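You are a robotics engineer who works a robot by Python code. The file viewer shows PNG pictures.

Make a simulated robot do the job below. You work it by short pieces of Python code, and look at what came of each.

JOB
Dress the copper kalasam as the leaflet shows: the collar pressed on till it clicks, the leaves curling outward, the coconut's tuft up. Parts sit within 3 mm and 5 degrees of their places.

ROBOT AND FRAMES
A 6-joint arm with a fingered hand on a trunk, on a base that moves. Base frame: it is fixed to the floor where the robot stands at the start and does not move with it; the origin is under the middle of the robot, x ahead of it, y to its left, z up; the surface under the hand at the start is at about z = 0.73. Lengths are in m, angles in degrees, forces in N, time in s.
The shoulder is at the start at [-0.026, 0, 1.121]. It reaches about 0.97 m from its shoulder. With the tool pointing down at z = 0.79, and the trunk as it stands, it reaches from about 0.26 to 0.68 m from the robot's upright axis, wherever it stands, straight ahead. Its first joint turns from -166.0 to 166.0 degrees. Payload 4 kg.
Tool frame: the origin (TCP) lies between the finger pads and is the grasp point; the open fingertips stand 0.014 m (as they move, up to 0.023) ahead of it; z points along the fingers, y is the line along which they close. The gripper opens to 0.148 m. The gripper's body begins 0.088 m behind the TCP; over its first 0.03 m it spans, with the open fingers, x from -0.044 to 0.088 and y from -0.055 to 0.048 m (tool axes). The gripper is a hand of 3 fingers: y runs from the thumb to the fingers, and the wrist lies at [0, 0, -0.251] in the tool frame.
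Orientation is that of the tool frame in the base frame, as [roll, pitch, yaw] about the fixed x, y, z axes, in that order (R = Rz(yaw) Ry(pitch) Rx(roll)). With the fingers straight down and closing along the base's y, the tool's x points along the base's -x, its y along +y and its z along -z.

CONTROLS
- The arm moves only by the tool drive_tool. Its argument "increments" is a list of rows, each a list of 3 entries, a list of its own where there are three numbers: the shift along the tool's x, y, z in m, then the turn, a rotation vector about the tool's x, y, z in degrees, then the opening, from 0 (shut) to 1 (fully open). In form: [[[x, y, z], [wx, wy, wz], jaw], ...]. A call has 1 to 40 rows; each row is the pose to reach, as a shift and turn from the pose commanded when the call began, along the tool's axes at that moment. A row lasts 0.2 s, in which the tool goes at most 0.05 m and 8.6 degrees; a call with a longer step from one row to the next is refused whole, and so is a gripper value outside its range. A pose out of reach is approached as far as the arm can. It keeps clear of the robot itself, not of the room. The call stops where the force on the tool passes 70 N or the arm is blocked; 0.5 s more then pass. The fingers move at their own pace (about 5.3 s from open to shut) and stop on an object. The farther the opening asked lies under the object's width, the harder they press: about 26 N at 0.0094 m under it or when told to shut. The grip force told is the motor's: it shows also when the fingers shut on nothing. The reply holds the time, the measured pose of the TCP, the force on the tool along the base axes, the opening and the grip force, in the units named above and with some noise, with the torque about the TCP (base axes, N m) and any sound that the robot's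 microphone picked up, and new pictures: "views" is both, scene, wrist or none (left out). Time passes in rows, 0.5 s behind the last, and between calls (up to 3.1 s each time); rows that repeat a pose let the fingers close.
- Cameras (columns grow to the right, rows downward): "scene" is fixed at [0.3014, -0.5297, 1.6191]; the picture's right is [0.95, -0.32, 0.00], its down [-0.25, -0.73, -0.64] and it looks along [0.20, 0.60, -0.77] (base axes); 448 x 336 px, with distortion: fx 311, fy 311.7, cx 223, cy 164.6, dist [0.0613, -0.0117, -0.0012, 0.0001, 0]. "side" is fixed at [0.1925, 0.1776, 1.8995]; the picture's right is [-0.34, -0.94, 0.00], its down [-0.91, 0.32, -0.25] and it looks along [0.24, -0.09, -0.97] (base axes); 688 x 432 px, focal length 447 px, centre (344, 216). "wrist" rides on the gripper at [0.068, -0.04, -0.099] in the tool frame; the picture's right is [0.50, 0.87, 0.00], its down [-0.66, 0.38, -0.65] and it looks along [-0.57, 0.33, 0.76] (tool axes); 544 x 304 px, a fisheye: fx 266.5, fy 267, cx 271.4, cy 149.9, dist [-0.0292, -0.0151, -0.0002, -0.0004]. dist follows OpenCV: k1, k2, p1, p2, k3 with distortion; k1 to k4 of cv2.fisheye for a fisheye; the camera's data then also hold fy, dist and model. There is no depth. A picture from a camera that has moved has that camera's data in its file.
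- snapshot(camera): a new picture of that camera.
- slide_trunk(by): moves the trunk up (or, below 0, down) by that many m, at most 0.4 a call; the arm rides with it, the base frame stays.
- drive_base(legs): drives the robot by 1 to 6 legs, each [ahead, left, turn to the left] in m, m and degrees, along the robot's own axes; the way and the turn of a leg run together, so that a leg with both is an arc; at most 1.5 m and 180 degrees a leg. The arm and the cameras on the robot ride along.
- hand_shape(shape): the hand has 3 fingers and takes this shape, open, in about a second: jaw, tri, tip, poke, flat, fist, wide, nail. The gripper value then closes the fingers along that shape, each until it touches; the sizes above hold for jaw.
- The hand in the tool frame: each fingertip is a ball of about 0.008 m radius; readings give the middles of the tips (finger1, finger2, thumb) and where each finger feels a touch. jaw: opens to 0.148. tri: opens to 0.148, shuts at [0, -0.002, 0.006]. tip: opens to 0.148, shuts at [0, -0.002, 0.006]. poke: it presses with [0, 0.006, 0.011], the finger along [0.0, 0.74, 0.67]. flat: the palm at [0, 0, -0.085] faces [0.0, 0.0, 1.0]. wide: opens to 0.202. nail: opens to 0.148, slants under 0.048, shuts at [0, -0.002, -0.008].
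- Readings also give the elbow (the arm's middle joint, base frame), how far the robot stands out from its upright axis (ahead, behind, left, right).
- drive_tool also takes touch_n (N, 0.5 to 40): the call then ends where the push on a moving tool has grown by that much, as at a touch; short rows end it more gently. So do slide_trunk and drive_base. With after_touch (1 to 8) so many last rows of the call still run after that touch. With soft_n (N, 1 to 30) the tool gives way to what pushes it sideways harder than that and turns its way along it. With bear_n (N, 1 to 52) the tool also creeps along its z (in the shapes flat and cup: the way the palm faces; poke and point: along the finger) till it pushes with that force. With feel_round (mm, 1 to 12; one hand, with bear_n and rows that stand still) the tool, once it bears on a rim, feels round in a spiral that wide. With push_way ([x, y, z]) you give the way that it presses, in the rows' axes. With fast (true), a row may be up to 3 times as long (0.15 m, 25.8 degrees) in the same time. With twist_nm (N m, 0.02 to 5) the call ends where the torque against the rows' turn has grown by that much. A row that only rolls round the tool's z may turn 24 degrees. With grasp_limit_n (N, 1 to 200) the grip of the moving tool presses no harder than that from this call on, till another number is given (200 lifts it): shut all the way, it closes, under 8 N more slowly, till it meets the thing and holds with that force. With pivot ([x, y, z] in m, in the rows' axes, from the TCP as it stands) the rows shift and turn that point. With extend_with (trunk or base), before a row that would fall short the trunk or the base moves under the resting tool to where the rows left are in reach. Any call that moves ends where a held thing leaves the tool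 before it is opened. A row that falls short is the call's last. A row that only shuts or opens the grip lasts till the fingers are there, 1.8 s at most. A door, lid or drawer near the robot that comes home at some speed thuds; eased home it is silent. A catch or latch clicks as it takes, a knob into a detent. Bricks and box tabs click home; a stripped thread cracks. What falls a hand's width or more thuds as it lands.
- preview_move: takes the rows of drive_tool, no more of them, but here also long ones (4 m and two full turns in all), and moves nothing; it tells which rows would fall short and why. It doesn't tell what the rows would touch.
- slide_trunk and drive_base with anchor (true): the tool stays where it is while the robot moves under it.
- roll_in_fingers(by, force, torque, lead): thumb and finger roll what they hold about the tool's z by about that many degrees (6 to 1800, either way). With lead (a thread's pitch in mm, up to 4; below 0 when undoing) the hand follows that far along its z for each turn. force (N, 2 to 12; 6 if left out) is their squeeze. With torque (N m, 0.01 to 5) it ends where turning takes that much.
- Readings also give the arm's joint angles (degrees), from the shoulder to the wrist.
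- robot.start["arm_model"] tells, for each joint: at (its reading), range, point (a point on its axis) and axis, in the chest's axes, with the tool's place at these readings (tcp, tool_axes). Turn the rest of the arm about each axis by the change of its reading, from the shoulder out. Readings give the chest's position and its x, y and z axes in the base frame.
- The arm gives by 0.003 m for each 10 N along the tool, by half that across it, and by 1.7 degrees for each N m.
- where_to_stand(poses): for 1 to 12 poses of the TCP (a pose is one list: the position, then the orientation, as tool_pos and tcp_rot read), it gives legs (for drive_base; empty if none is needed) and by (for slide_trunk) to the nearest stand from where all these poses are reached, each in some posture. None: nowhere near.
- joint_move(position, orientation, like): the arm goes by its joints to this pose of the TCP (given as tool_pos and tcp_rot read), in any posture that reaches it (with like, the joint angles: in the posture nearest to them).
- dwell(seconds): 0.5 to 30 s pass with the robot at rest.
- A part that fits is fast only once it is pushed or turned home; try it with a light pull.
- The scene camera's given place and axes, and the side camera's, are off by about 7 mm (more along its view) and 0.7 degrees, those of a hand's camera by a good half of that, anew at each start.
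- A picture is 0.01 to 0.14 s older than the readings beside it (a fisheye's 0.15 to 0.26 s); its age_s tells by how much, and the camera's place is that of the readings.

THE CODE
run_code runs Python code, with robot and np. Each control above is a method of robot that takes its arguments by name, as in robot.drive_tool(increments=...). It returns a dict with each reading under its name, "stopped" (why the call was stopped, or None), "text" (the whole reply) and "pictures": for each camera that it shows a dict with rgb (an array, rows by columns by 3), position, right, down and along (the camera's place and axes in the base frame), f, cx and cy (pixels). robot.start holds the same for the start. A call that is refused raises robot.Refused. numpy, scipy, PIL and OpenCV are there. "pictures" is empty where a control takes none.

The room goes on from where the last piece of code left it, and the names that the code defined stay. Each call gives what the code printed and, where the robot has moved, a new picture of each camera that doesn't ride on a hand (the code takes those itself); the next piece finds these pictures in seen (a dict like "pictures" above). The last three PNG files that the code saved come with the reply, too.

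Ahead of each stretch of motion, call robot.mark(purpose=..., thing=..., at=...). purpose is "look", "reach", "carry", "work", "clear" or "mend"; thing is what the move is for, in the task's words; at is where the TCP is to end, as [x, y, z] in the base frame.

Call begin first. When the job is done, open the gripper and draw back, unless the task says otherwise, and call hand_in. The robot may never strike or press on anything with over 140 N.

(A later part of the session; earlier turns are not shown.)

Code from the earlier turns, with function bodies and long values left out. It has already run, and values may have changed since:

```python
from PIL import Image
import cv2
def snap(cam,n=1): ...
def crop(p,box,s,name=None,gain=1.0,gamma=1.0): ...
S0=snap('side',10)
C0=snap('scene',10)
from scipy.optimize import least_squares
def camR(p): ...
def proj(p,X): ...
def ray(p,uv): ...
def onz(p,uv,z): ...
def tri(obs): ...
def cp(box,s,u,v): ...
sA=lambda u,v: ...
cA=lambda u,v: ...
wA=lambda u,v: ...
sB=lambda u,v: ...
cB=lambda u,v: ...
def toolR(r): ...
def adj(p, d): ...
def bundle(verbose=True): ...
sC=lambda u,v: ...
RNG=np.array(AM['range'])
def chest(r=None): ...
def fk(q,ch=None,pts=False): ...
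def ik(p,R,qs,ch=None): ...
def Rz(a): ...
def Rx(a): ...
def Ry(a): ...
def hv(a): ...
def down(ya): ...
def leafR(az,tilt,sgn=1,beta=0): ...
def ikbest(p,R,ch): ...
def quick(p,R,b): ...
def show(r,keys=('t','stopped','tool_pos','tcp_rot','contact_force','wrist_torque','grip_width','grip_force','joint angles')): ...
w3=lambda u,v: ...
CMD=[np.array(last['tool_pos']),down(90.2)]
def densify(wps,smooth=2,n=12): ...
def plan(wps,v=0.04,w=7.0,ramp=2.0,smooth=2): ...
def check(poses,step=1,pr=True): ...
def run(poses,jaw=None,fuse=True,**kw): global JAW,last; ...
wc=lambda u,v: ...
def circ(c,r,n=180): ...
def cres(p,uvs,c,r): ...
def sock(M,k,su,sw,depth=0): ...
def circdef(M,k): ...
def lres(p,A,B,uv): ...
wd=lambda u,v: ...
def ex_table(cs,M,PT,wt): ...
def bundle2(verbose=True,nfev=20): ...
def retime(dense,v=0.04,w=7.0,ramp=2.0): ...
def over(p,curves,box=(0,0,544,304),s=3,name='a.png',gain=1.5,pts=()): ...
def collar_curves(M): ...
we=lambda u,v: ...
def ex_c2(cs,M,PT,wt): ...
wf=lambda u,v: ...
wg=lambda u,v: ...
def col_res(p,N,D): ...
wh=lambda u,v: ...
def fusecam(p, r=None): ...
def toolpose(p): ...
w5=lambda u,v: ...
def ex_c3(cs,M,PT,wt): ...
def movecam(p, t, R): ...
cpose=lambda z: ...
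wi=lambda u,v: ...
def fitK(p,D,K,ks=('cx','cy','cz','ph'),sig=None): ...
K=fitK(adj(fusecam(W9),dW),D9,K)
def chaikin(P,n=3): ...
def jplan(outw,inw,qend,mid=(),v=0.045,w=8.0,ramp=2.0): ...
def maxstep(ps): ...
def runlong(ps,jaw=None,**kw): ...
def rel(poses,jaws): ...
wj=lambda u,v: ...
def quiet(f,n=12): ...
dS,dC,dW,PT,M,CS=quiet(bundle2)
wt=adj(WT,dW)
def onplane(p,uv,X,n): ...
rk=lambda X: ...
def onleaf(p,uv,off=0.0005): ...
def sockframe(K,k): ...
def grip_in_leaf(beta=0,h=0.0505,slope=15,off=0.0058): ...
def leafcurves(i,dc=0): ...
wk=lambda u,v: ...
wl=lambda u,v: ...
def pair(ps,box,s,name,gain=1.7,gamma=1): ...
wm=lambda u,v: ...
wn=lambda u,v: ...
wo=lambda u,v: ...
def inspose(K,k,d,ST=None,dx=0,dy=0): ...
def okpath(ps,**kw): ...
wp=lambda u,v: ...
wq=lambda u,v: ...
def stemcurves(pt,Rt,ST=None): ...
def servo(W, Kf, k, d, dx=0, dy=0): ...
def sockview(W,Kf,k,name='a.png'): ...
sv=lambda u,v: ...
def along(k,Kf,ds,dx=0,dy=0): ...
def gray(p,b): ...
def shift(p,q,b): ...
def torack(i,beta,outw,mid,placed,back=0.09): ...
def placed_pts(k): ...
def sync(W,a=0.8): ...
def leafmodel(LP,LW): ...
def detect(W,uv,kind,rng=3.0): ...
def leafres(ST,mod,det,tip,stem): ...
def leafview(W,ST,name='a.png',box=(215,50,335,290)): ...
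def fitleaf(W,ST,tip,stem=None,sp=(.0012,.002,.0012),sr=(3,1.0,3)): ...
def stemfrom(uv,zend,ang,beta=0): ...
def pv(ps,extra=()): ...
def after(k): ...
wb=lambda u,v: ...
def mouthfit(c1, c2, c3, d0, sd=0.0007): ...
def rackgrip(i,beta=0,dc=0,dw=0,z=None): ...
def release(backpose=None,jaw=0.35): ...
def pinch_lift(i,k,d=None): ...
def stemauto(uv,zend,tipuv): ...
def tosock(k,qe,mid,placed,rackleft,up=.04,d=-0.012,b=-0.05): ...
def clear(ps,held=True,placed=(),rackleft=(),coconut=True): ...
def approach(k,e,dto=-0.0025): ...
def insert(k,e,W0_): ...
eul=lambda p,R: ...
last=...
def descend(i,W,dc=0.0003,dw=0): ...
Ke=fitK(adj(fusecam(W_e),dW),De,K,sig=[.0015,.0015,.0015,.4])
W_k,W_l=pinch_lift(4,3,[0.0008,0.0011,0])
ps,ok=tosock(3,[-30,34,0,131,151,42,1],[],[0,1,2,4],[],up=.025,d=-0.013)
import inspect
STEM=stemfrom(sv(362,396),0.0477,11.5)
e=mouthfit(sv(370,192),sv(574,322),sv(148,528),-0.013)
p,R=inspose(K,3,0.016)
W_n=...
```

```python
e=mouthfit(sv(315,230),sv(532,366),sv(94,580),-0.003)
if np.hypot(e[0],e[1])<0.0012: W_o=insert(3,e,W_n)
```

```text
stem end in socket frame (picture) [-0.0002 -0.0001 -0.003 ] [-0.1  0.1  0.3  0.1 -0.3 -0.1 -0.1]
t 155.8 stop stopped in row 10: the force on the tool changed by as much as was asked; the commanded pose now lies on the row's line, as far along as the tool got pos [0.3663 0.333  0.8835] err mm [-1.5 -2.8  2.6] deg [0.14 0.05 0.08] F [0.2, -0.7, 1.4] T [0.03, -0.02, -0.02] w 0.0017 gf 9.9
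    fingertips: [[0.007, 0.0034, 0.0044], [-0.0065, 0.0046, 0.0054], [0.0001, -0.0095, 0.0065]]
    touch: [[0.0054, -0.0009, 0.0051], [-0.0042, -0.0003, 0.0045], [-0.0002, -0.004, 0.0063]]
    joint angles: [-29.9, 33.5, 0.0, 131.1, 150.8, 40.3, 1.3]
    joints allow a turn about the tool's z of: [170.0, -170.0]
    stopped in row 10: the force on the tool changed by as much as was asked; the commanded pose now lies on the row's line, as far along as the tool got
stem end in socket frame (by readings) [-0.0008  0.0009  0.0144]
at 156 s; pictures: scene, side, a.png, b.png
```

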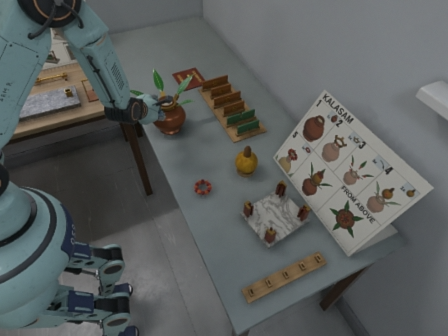

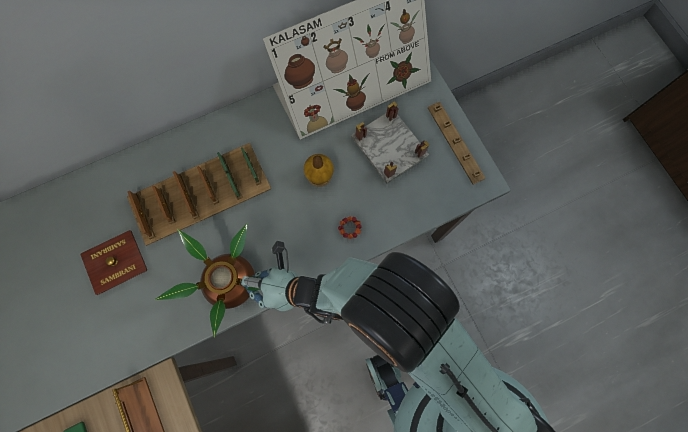

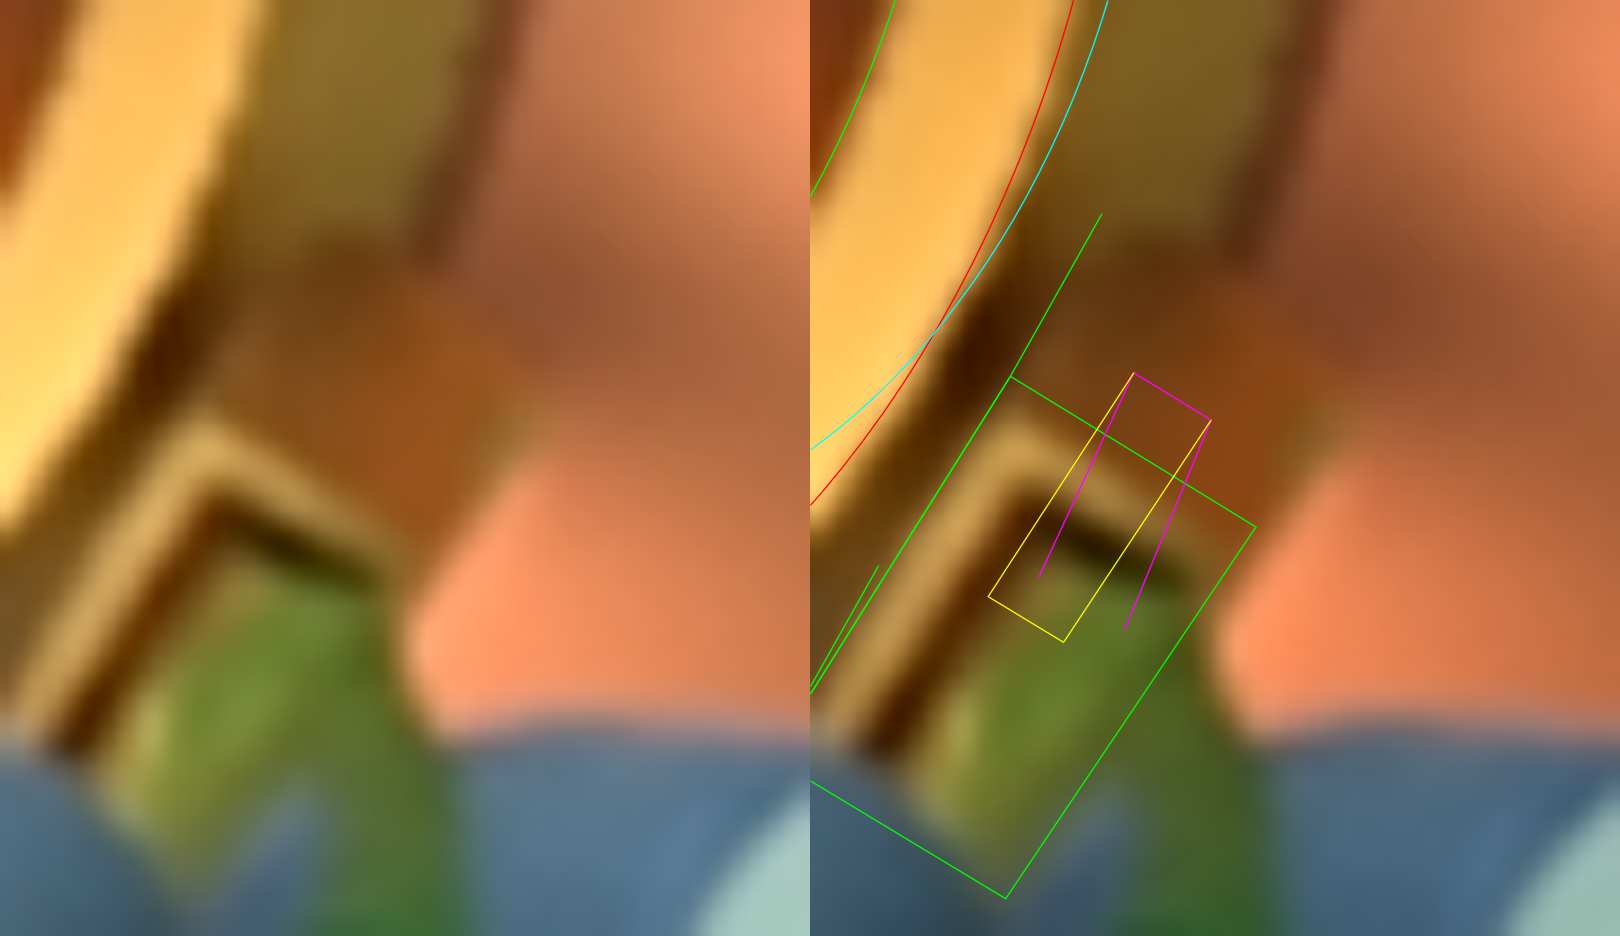

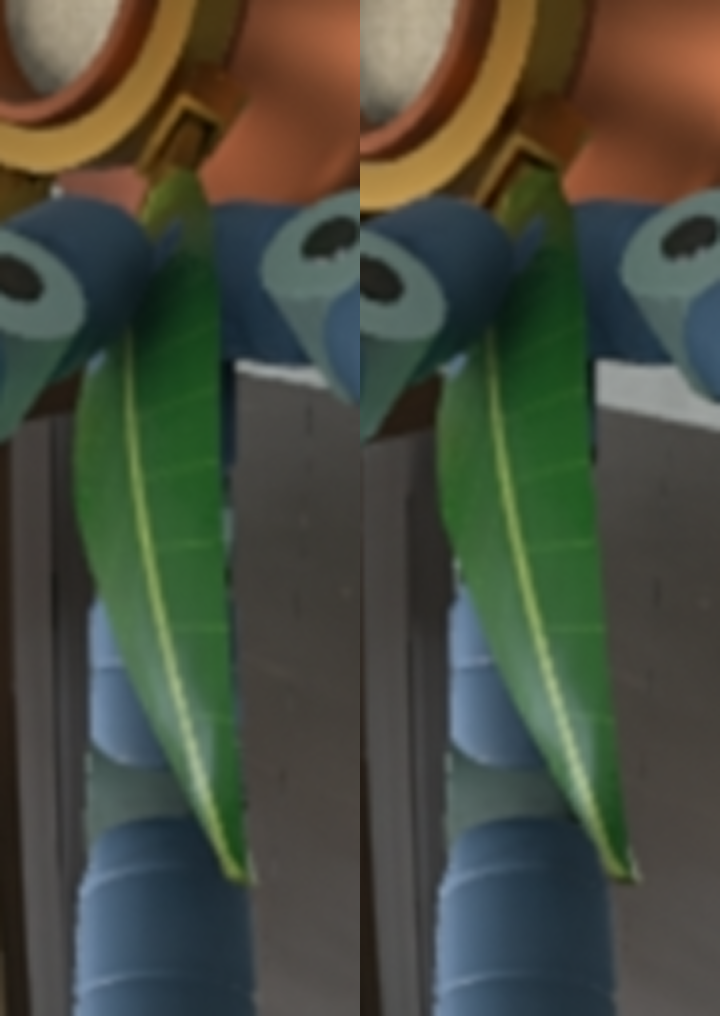

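```python
W_p=release(); crop(W_p,(0,0,544,304),3,'a.png',1.4)
```

```text
rows 6 max err 0.0 min margin 5.1 max dq [1. 3. 0. 3. 2. 0. 1.] end [-25.  22.   0. 142. 144.  40.   4.] min|q6| 40.0
every row is in reach
t 158.3 stop None pos [0.3341 0.2829 0.9371] err mm [0.2 1.7 2. ] deg [ 0. -0. -0.] F [-0.2, 0.1, -0.6] T [0.0, -0.03, 0.04] w 0.0518 gf 0.1
    fingertips: [[0.0289, 0.0169, 0.006], [-0.03, 0.017, 0.0062], [0.0, -0.0343, 0.0064]]
    joint angles: [-25.3, 21.1, 0.0, 141.9, 144.1, 39.5, 4.4]
    joints allow a turn about the tool's z of: [160.0, -170.0]
at 158 s; pictures: scene, side, a.png
```

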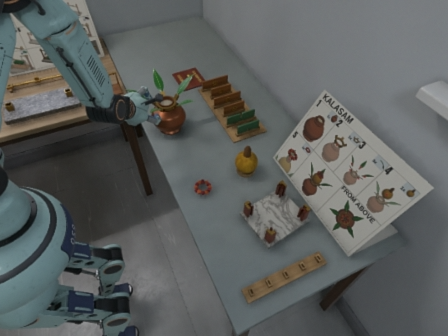

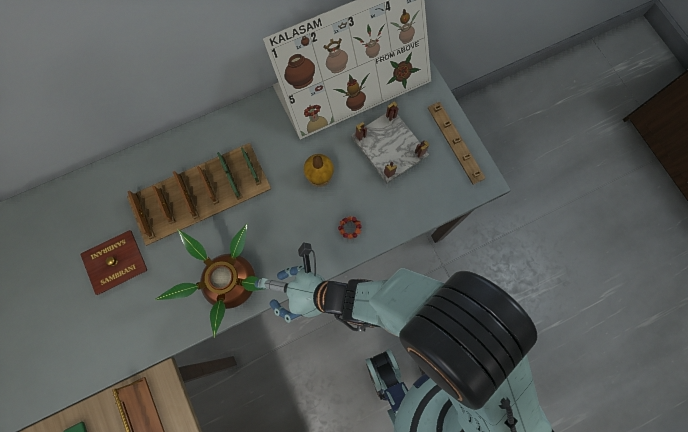

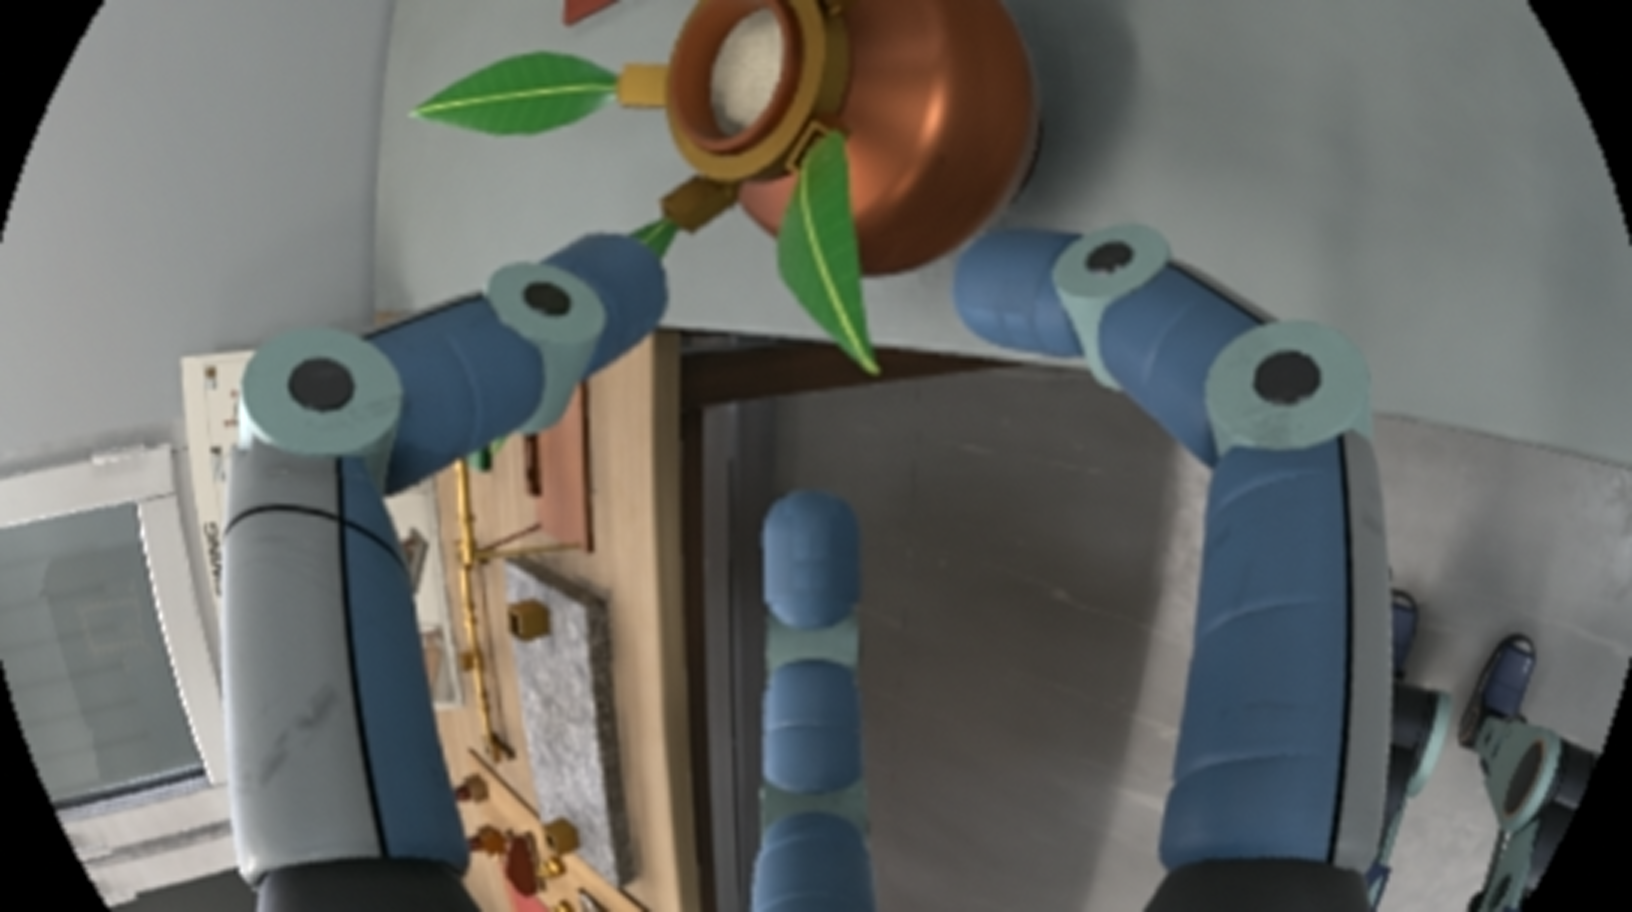

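```python
S5=snap('side',16); C5=snap('scene',16)
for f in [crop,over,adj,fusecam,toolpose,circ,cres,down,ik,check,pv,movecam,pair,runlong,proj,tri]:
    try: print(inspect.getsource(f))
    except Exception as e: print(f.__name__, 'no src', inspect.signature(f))
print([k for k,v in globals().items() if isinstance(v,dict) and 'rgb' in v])
crop(S5,(255,0,445,250),6,'a.png',1.5)
crop(C5,(185,85,440,260),6,'b.png',1.4)
```

```text
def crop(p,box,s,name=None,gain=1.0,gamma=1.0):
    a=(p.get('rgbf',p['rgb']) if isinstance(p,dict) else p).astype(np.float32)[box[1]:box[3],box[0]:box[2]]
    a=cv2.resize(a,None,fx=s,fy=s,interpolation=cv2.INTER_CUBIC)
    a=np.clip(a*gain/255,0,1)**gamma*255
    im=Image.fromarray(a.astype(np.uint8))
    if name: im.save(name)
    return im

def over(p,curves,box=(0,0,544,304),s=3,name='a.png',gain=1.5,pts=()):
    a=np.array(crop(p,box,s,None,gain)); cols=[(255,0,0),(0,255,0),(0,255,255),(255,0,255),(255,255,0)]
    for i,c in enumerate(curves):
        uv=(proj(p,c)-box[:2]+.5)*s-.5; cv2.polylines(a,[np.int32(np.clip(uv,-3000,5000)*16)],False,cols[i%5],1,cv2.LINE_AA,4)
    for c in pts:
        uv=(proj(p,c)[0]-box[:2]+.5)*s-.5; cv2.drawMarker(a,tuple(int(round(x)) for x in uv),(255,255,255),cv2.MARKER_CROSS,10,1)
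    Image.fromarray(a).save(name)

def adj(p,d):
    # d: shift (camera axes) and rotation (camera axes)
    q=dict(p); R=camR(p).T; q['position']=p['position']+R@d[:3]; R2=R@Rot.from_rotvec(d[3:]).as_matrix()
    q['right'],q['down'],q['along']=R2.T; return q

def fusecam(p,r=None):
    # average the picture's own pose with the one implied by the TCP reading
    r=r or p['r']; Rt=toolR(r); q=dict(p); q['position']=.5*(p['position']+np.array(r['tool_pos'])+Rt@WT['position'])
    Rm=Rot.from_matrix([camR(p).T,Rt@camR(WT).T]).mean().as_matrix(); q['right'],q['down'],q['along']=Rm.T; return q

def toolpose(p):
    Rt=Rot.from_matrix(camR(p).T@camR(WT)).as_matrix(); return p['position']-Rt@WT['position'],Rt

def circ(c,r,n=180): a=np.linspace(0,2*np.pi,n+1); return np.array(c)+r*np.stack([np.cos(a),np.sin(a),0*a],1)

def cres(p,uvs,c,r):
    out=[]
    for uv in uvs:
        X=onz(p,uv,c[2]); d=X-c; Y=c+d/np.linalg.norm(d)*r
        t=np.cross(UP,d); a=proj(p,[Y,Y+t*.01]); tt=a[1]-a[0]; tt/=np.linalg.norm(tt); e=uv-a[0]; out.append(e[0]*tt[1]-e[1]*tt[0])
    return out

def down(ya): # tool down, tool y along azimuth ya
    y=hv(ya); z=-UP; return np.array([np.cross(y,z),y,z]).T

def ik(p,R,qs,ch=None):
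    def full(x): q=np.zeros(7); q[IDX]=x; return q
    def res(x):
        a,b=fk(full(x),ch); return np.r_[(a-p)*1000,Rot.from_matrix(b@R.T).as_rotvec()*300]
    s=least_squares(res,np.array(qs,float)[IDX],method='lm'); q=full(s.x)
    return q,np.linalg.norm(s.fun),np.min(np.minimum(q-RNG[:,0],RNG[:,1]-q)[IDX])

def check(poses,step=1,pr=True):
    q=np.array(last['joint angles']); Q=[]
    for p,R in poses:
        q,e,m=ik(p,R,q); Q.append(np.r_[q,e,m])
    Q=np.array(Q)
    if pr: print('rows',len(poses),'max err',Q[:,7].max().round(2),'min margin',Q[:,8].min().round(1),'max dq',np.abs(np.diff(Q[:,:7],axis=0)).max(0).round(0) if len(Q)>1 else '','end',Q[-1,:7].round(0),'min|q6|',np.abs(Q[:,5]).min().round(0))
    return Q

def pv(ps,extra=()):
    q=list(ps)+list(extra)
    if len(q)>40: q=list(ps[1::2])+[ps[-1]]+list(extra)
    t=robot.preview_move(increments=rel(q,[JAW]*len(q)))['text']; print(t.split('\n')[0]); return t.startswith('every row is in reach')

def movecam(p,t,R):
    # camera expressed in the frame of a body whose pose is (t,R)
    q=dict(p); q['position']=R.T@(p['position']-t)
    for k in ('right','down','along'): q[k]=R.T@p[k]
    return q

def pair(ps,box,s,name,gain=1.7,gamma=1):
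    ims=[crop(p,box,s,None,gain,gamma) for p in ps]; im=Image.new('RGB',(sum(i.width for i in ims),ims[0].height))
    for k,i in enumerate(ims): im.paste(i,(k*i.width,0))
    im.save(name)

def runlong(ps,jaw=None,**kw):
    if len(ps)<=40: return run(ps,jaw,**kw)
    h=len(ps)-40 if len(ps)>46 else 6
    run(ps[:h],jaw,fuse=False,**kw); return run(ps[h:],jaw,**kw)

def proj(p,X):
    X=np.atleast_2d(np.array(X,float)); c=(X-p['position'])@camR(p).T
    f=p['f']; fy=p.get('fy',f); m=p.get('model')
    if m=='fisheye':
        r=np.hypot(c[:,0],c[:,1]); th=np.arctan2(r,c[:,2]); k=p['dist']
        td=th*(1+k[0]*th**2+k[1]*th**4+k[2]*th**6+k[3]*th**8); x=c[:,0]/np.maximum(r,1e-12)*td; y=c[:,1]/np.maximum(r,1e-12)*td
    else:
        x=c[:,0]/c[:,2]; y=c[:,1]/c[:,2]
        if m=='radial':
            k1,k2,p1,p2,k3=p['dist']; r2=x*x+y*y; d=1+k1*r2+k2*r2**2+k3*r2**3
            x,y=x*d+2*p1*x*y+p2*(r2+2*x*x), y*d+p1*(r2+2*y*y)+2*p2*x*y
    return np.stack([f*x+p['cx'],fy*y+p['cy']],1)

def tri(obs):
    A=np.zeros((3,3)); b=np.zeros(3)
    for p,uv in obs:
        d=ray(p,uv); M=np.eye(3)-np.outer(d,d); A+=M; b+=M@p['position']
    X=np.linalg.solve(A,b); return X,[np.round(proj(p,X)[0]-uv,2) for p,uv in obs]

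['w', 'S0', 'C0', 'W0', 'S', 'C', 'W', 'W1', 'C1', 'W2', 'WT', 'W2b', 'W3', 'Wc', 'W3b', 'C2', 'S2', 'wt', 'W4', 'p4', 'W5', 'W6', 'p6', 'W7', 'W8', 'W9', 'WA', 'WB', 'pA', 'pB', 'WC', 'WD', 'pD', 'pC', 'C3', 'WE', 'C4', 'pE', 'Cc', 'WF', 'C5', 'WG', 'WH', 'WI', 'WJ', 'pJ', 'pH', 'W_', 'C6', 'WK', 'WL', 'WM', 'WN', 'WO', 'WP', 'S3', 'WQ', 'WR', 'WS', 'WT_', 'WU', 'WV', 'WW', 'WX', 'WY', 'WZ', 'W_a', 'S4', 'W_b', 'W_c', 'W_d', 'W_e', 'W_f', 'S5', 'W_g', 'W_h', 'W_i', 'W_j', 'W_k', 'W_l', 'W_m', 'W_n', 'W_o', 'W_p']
at 158 s; pictures: a.png, b.png
```

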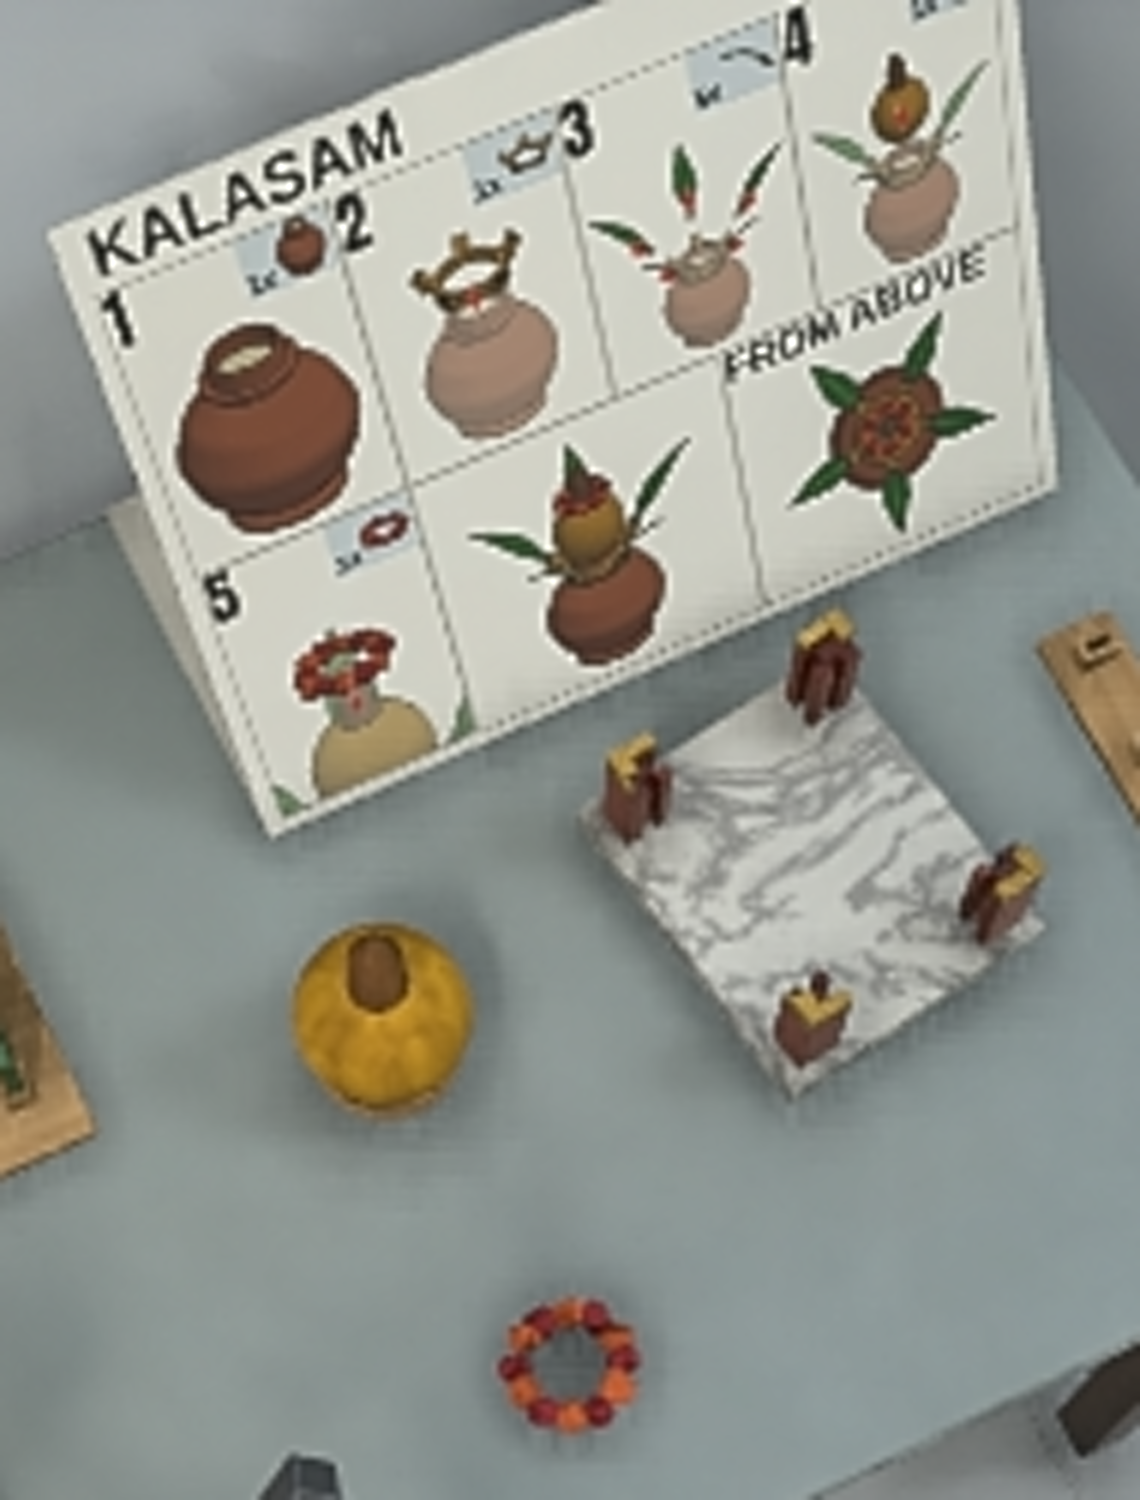

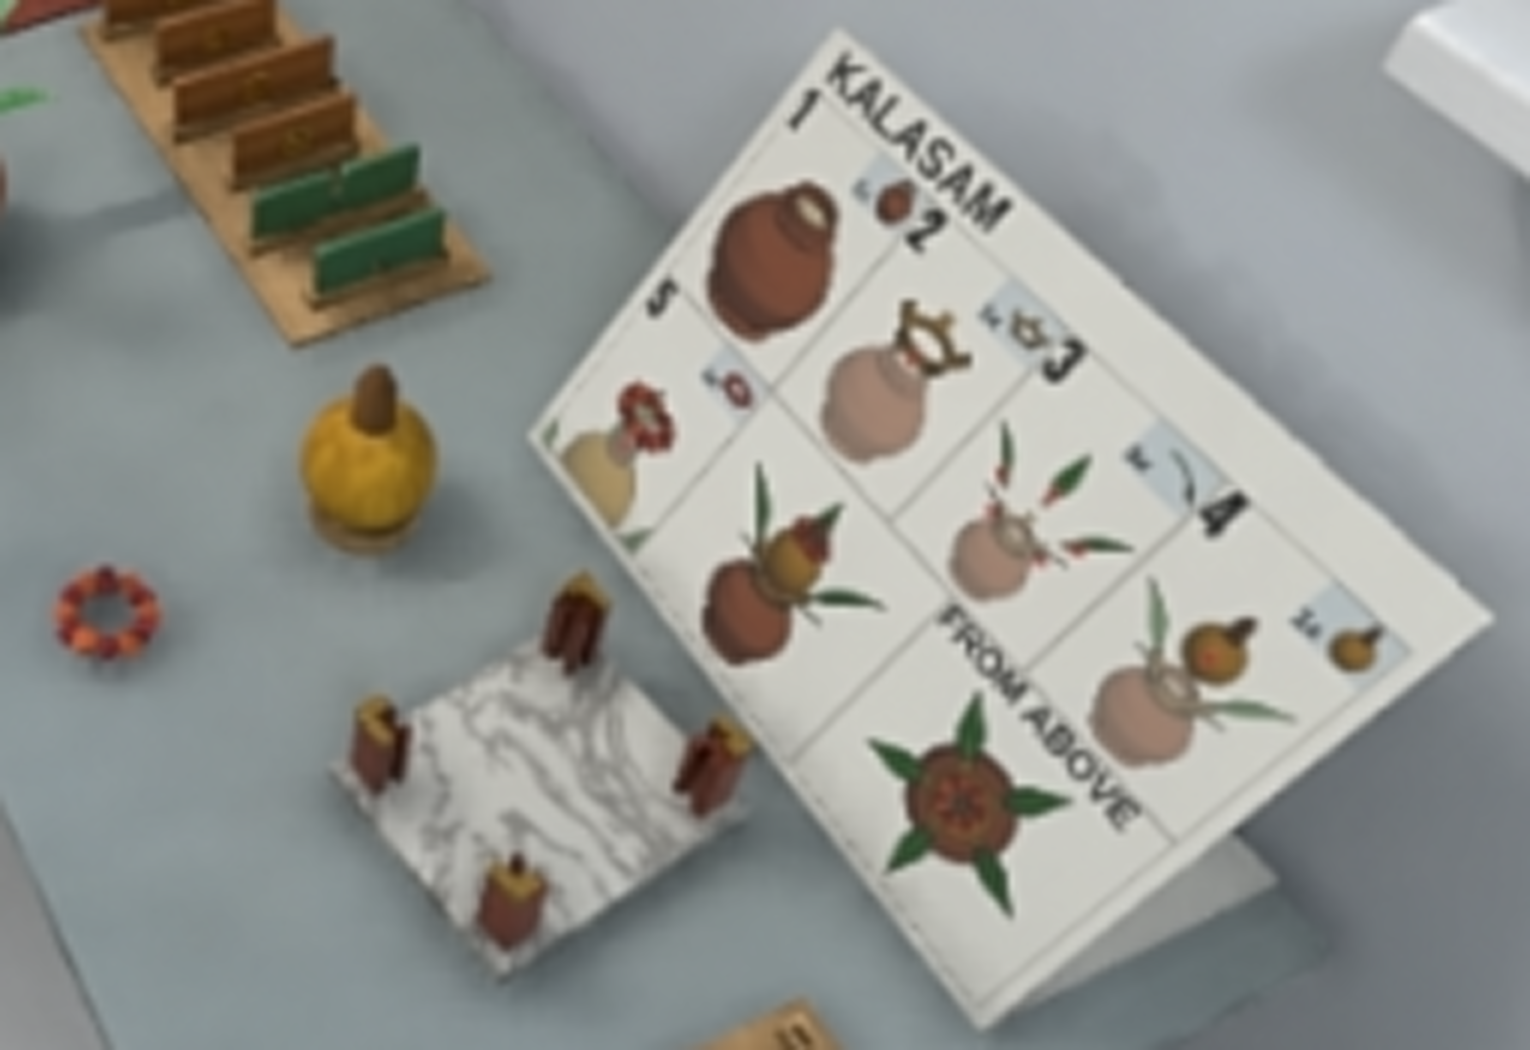

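```python
names=[k for k,v in globals().items() if isinstance(v,dict) and 'rgb' in v and k.startswith('W') and k not in('W','WT','Wc','W_')]
cc=np.array([.618,.097,.80]); views=[]
def cal(n):
    p=globals()[n]
    if n[0]=='W': return adj(fusecam(p) if 'r' in p else p,dW)
    return adj(p,dS if p['rgb'].shape[1]==688 else dC)
print(S0['rgb'].shape,C0['rgb'].shape,dS,dC)
for n in names:
    p=cal(n); uv=proj(p,cc)[0]
    if 15<uv[0]<530 and 10<uv[1]<295: print(n,uv.round(0),np.linalg.norm(p['position']-cc).round(3),p['position']); views.append(n)
ims=[]
for n in views+['S5','C5','S0','C0']:
    p=cal(n); uv=proj(p,cc)[0]; h=int(p['f']*0.085/np.linalg.norm(p['position']-cc))
    a=np.pad(p.get('rgbf',p['rgb']).astype(np.float32),((200,200),(200,200),(0,0)))[int(uv[1])+200-h:int(uv[1])+200+h,int(uv[0])+200-h:int(uv[0])+200+h]
    a=np.clip(cv2.resize(a,(400,400),interpolation=cv2.INTER_CUBIC)*1.6,0,255).astype(np.uint8); cv2.putText(a,n,(5,25),0,.8,(255,255,255),2); ims.append(a)
while len(ims)%4: ims.append(ims[0]*0)
Image.fromarray(np.vstack([np.hstack(ims[i:i+4]) for i in range(0,len(ims),4)])).save('a.png')
```

```text
(432, 688, 3) (336, 448, 3) [-0.0026 -0.0014  0.0103  0.0008  0.0042 -0.0054] [ 0.0023  0.0067  0.0002 -0.0054  0.0118 -0.0064]
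W0 [118. 120.] 0.487 [0.2902 0.217  1.1402]
W1 [82. 35.] 0.453 [0.4204 0.3188 1.1415]
WA [172. 266.] 0.488 [ 0.6874 -0.3496  0.9838]
WD [170. 294.] 0.469 [ 0.6991 -0.3452  0.9335]
WE [144.  50.] 0.561 [0.3349 0.538  1.    ]
WF [140.  49.] 0.55 [0.3374 0.529  0.9914]
WG [137.  51.] 0.541 [0.3371 0.5213 0.983 ]
WH [136.  51.] 0.537 [0.3376 0.5181 0.979 ]
WI [136.  51.] 0.536 [0.338  0.5181 0.9789]
WJ [150.  39.] 0.606 [0.332  0.5786 1.0304]
WK [140. 249.] 0.487 [ 0.6187 -0.3565  0.9782]
WN [144. 276.] 0.471 [ 0.6453 -0.3522  0.9383]
WS [116. 234.] 0.493 [ 0.5803 -0.3609  0.9802]
WT_ [100. 285.] 0.463 [ 0.5978 -0.3585  0.8801]
WU [100. 285.] 0.463 [ 0.5977 -0.3584  0.8801]
WV [113. 262.] 0.473 [ 0.5985 -0.357   0.9312]
WW [202. 274.] 0.463 [0.5183 0.5084 0.988 ]
WX [202. 279.] 0.464 [0.51   0.5085 0.9847]
WY [200. 288.] 0.455 [0.4985 0.5018 0.9704]
WZ [213. 237.] 0.502 [0.5096 0.5079 1.0682]
W_a [103. 192.] 0.536 [ 0.499  -0.371   1.0329]
W_b [ 77. 261.] 0.478 [ 0.5376 -0.3659  0.8869]
W_c [ 76. 260.] 0.478 [ 0.537  -0.3658  0.8871]
W_d [ 92. 240.] 0.489 [ 0.5389 -0.3653  0.9382]
W_i [ 72. 198.] 0.529 [ 0.4596 -0.375   0.9795]
W_j [ 53. 240.] 0.495 [ 0.4849 -0.3718  0.8872]
W_k [ 53. 240.] 0.496 [ 0.4837 -0.373   0.8865]
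W_l [ 68. 220.] 0.508 [ 0.4835 -0.3729  0.9375]
at 158 s; pictures: none, as the robot has not moved
```

```python
def tile(n,c=cc,half=0.085,sz=500,gain=1.6,curves=()):
    p=cal(n) if isinstance(n,str) else n; uv=proj(p,c)[0]; h=int(p['f']*half/np.linalg.norm(p['position']-c))
    x0,y0=int(uv[0])-h,int(uv[1])-h
    a=np.pad(p.get('rgbf',p['rgb']).astype(np.float32),((400,400),(400,400),(0,0)))[y0+400:y0+400+2*h,x0+400:x0+400+2*h]
    a=np.clip(cv2.resize(a,(sz,sz),interpolation=cv2.INTER_CUBIC)*gain,0,255).astype(np.uint8); s=sz/(2*h)
    cols=[(255,0,0),(0,255,0),(0,255,255),(255,0,255),(255,255,0)]
    for i,cv in enumerate(curves(p) if callable(curves) else curves):
        u=(proj(p,cv)-[x0,y0]+.5)*s-.5; cv2.polylines(a,[np.int32(np.clip(u,-3000,5000)*16)],False,cols[i%5],1,cv2.LINE_AA,4)
    if isinstance(n,str): cv2.putText(a,n,(5,25),0,.8,(255,255,255),2)
    return a,(lambda u,v:(np.array([u,v])+.5)/s-.5+[x0,y0])
def montage(ns,name='a.png',per=3,**kw):
    T=[tile(n,**kw) for n in ns]; ims=[t[0] for t in T]
    while len(ims)%per: ims.append(ims[0]*0)
    Image.fromarray(np.vstack([np.hstack(ims[i:i+per]) for i in range(0,len(ims),per)])).save(name); return [t[1] for t in T]
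NS=['W0','WI','WU','W_k','S5','C5']
M=montage(NS,'c.png')
```

```text
at 158 s; pictures: c.png
```

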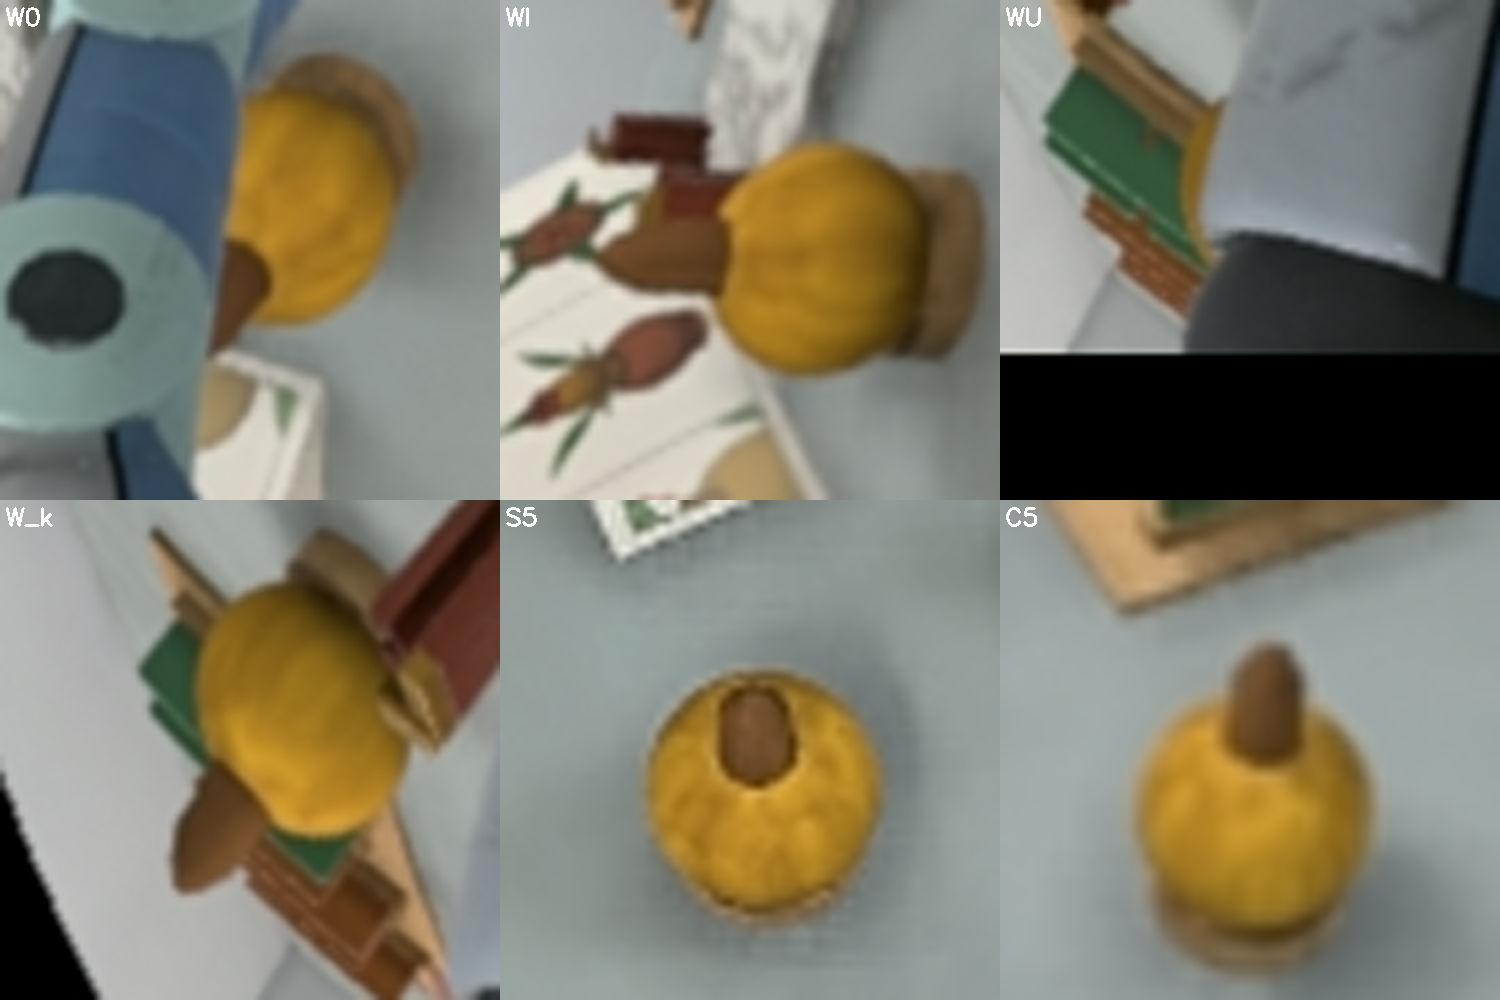

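```python
P={n:cal(n) for n in NS}; Mm=dict(zip(NS,M))
edge={'WI':[(325,142),(310,377),(245,180),(240,340),(395,172),(380,352)],'W_k':[(197,190),(280,82),(320,336),(395,290),(222,115)],'S5':[(146,290),(383,285),(262,170),(180,205),(348,205),(185,375),(345,372)],'C5':[(136,315),(374,310),(170,230),(345,235),(175,395),(335,395)],'W0':[(396,220),(290,324),(365,290)]}
def fs(x):
    out=[]
    for n,L in edge.items():
        for uv in L:
            d=ray(P[n],Mm[n](*uv)); v=x[:3]-P[n]['position']; out.append((np.linalg.norm(np.cross(v,d))-x[3])*1000)
    return np.array(out)
s=least_squares(fs,[.618,.097,.785,.04]); print(s.x,s.fun.round(1))
print(tri([(P[n],Mm[n](*uv)) for n,uv in dict(WI=(98,258),W_k=(180,390),C5=(270,145)).items()]))
print(tri([(P[n],Mm[n](*uv)) for n,uv in dict(WI=(205,257),W_k=(245,292),C5=(263,238),S5=(257,250)).items()]))
gc=np.array([.449,.069,.737])
M2=montage(['S5','C5','W0','W1','WW','W_a'],'c.png',c=gc,half=0.05,curves=[circ(gc,0.030),circ(gc,0.017)])
```

```text
[0.6165 0.0968 0.7759 0.0393] [-0.8  1.4 -0.2 -0.6 -3.3  0.  -1.  -0.1  0.9  1.2 -1.1  0.6  0.9  1.1  0.9  1.1  0.  -0.5  1.1  0.3 -0.5 -1.   0.9  0.5 -0.2 -1.5 -0.2]
(array([0.6157, 0.0983, 0.8562]), [array([ 0.51, -0.64]), array([-0.45, -0.35]), array([-0.03, -0.3 ])])
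(array([0.616 , 0.0962, 0.8149]), [array([ 1.98, -0.96]), array([-1.25,  0.27]), array([ 0.04, -0.57]), array([ 0.4 , -0.19])])
at 158 s; pictures: c.png
```

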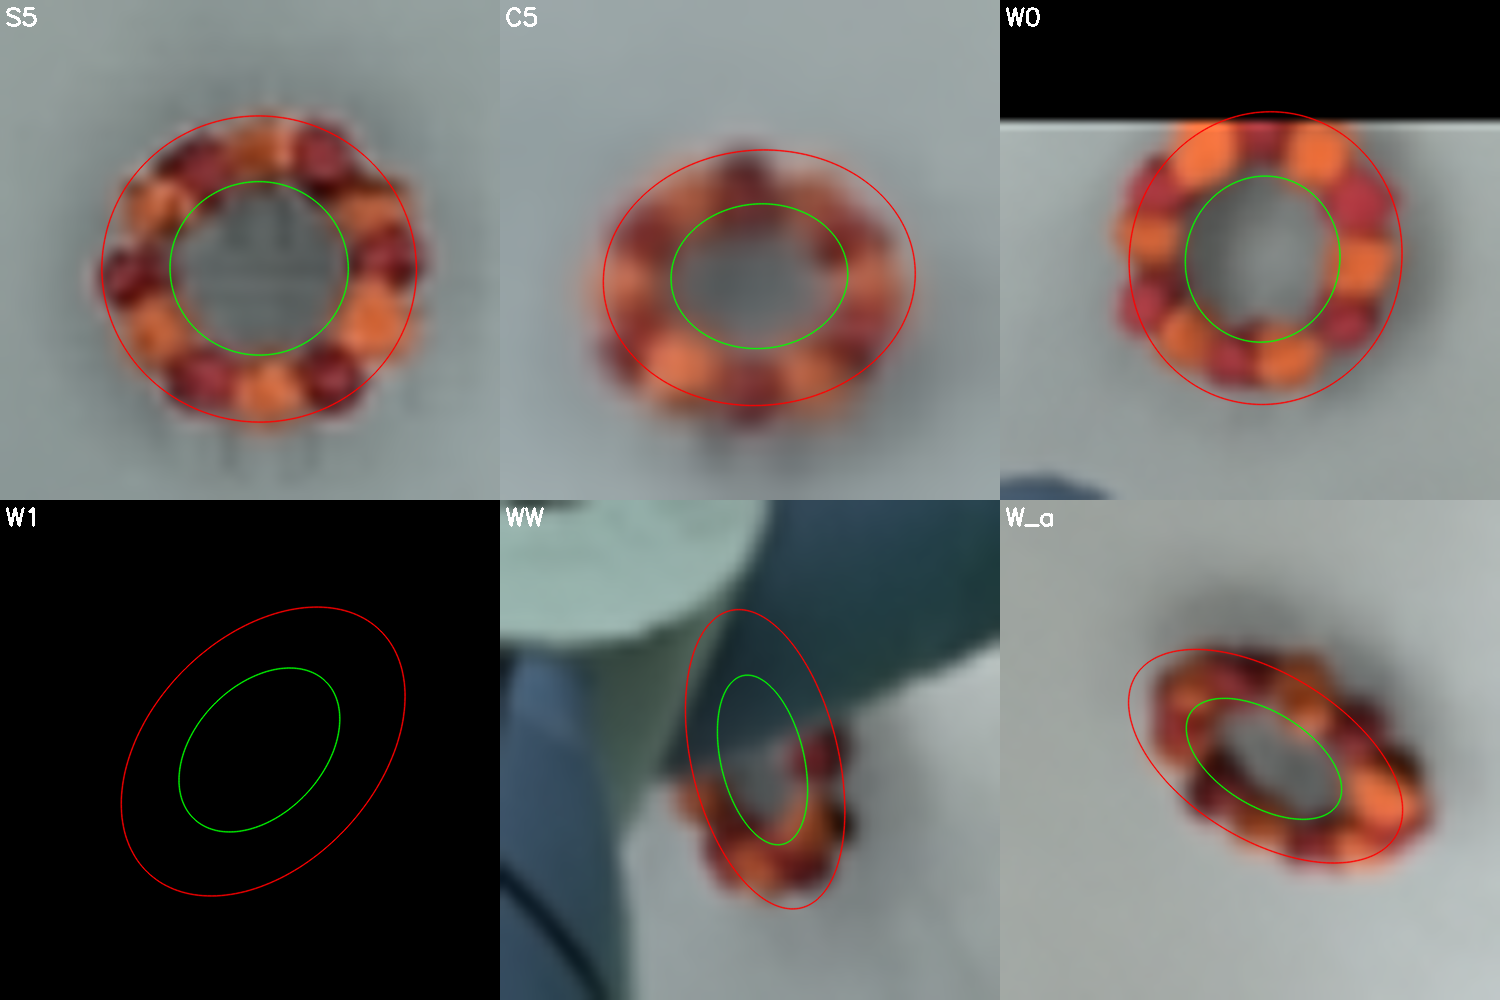

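```python
print(RNG)
CO=np.array([0.6165,0.0968,0.776])
# finger geometry from the wrist picture
def fingerpt(uv,azf,off):
    d=np.array([np.cos(np.radians(azf)),np.sin(np.radians(azf)),0]); n=np.cross([0,0,1],d); n*=np.sign(n@wt['position'])
    X=onplane(wt,uv,n*off,n); return round(X@d,4),round(X[2],4)
print('R=.034',[fingerpt(w3(*uv),az,0.009) for uv,az in [((545,298),-90),((320,385),-90),((1110,256),30),((1287,377),30)]])
for ya in [142,166,190,214,238]:
    print(ya,[ik(np.array(p),down(ya),[-9,50,0,60,0,60,60])[0].round(0).tolist() for p in [[*CO[:2],.88],[*CO[:2],.778],[.409,.3995,.892],[.449,.069,.746],[.409,.3995,1.0]]])
sync(W_p)
for ya in [190,214,238]:
    q=ik(np.array([*CO[:2],.88]),down(ya),[-9,50,0,60,0,60,120])[0]
    try:
        ps=jplan([(CMD[0]+[0.005,-0.03,0.02],CMD[1])],[(np.array([*CO[:2],.93]),down(ya)),(np.array([*CO[:2],.875]),down(ya))],q)
        print(ya,okpath(ps,held=False,placed=range(5)))
    except AssertionError as e: print(ya,e)
```

```text
[[-164.  164.]
 [ -84.  118.]
 [   0.    0.]
 [   2.  147.]
 [-164.  164.]
 [-115.  115.]
 [-172.  172.]]
R=.034 [(np.float64(0.0416), np.float64(-0.0154)), (np.float64(0.0581), np.float64(-0.0432)), (np.float64(0.0481), np.float64(-0.0108)), (np.float64(0.0571), np.float64(-0.0421))]
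142 [[-9.0, 55.0, 0.0, 56.0, -1.0, 61.0, 228.0], [-9.0, 64.0, 0.0, 54.0, -2.0, 54.0, 228.0], [-42.0, 46.0, 0.0, 76.0, -7.0, 52.0, 264.0], [-9.0, 48.0, 0.0, 101.0, -3.0, 23.0, 230.0], [-43.0, 38.0, 0.0, 72.0, -6.0, 64.0, 264.0]]
166 [[-9.0, 55.0, 0.0, 56.0, -1.0, 61.0, 204.0], [-9.0, 64.0, 0.0, 54.0, -2.0, 54.0, 204.0], [-42.0, 46.0, 0.0, 76.0, -7.0, 52.0, 240.0], [-9.0, 48.0, 0.0, 101.0, -3.0, 23.0, 206.0], [-43.0, 38.0, 0.0, 72.0, -6.0, 64.0, 240.0]]
190 [[-9.0, 55.0, 0.0, 56.0, -1.0, 61.0, 180.0], [-9.0, 64.0, 0.0, 54.0, -2.0, 54.0, 180.0], [-42.0, 46.0, 0.0, 76.0, -7.0, 52.0, 216.0], [-9.0, 48.0, 0.0, 101.0, -3.0, 23.0, 182.0], [-43.0, 38.0, 0.0, 72.0, -6.0, 64.0, 216.0]]
214 [[-9.0, 55.0, 0.0, 56.0, -1.0, 61.0, 156.0], [-9.0, 64.0, 0.0, 54.0, -2.0, 54.0, 156.0], [-42.0, 46.0, 0.0, 76.0, -7.0, 52.0, 192.0], [-9.0, 48.0, 0.0, 101.0, -3.0, 23.0, 158.0], [-43.0, 38.0, 0.0, 72.0, -6.0, 64.0, 192.0]]
238 [[-9.0, 55.0, 0.0, 56.0, -1.0, 61.0, 132.0], [-9.0, 65.0, 0.0, 54.0, -2.0, 54.0, 132.0], [-42.0, 46.0, 0.0, 76.0, -7.0, 52.0, 168.0], [-9.0, 48.0, 0.0, 101.0, -3.0, 23.0, 134.0], [-43.0, 38.0, 0.0, 72.0, -6.0, 64.0, 168.0]]
rows 18 max err 0.0 min margin -8.0 max dq [ 4.  3.  0.  9. 14.  3. 17.] end [ -9.  55.   0.  56.  -1.  61. 180.] min|q6| 40.0
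{'leaflet': 0.139, 'coco': -0.006, 'collar': 0.099, 'leaf0': 0.119, 'leaf1': 0.147, 'leaf2': 0.122, 'leaf3': 0.006, 'leaf4': 0.023, 'panels': 0.064}
[[0.34, 0.28, 0.94], [0.42, 0.32, 0.99], [0.49, 0.27, 0.95], [0.57, 0.16, 0.92], [0.62, 0.1, 0.88]] [0.038 7.628]
would fall short: row 15, 16, 17, 18 (row 15: joint 6 at its end (1 is at the shoulder); short by 0.01 m and 3.0 degrees; no clear posture reaches the last pose from here; it does with the base 0.0 m ahead and 0.1 to the left; it does with the tool turned by [-9.0, -12.0, 0.0] degrees about the base axes; with extend_with the robot looks for a place from which the rows are in reach)
190 False
rows 16 max err 0.0 min margin 4.9 max dq [ 4.  4.  0. 11. 17.  3. 18.] end [ -9.  55.   0.  56.  -1.  61. 156.] min|q6| 40.0
{'leaflet': 0.139, 'coco': -0.006, 'collar': 0.099, 'leaf0': 0.119, 'leaf1': 0.148, 'leaf2': 0.122, 'leaf3': 0.006, 'leaf4': 0.023, 'panels': 0.064}
[[0.34, 0.28, 0.94], [0.43, 0.32, 0.98], [0.52, 0.23, 0.93], [0.61, 0.11, 0.91]] [0.043 7.921]
every row is in reach
214 False
rows 16 max err 0.0 min margin 4.9 max dq [ 4.  4.  0. 10. 17.  3. 15.] end [ -9.  55.   0.  56.  -1.  61. 132.] min|q6| 40.0
{'leaflet': 0.129, 'coco': -0.006, 'collar': 0.099, 'leaf0': 0.119, 'leaf1': 0.147, 'leaf2': 0.122, 'leaf3': 0.006, 'leaf4': 0.024, 'panels': 0.064}
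[[0.34, 0.28, 0.94], [0.43, 0.32, 0.98], [0.52, 0.24, 0.94], [0.61, 0.11, 0.91]] [0.041 7.455]
every row is in reach
238 False
at 158 s; pictures: scene, side
```

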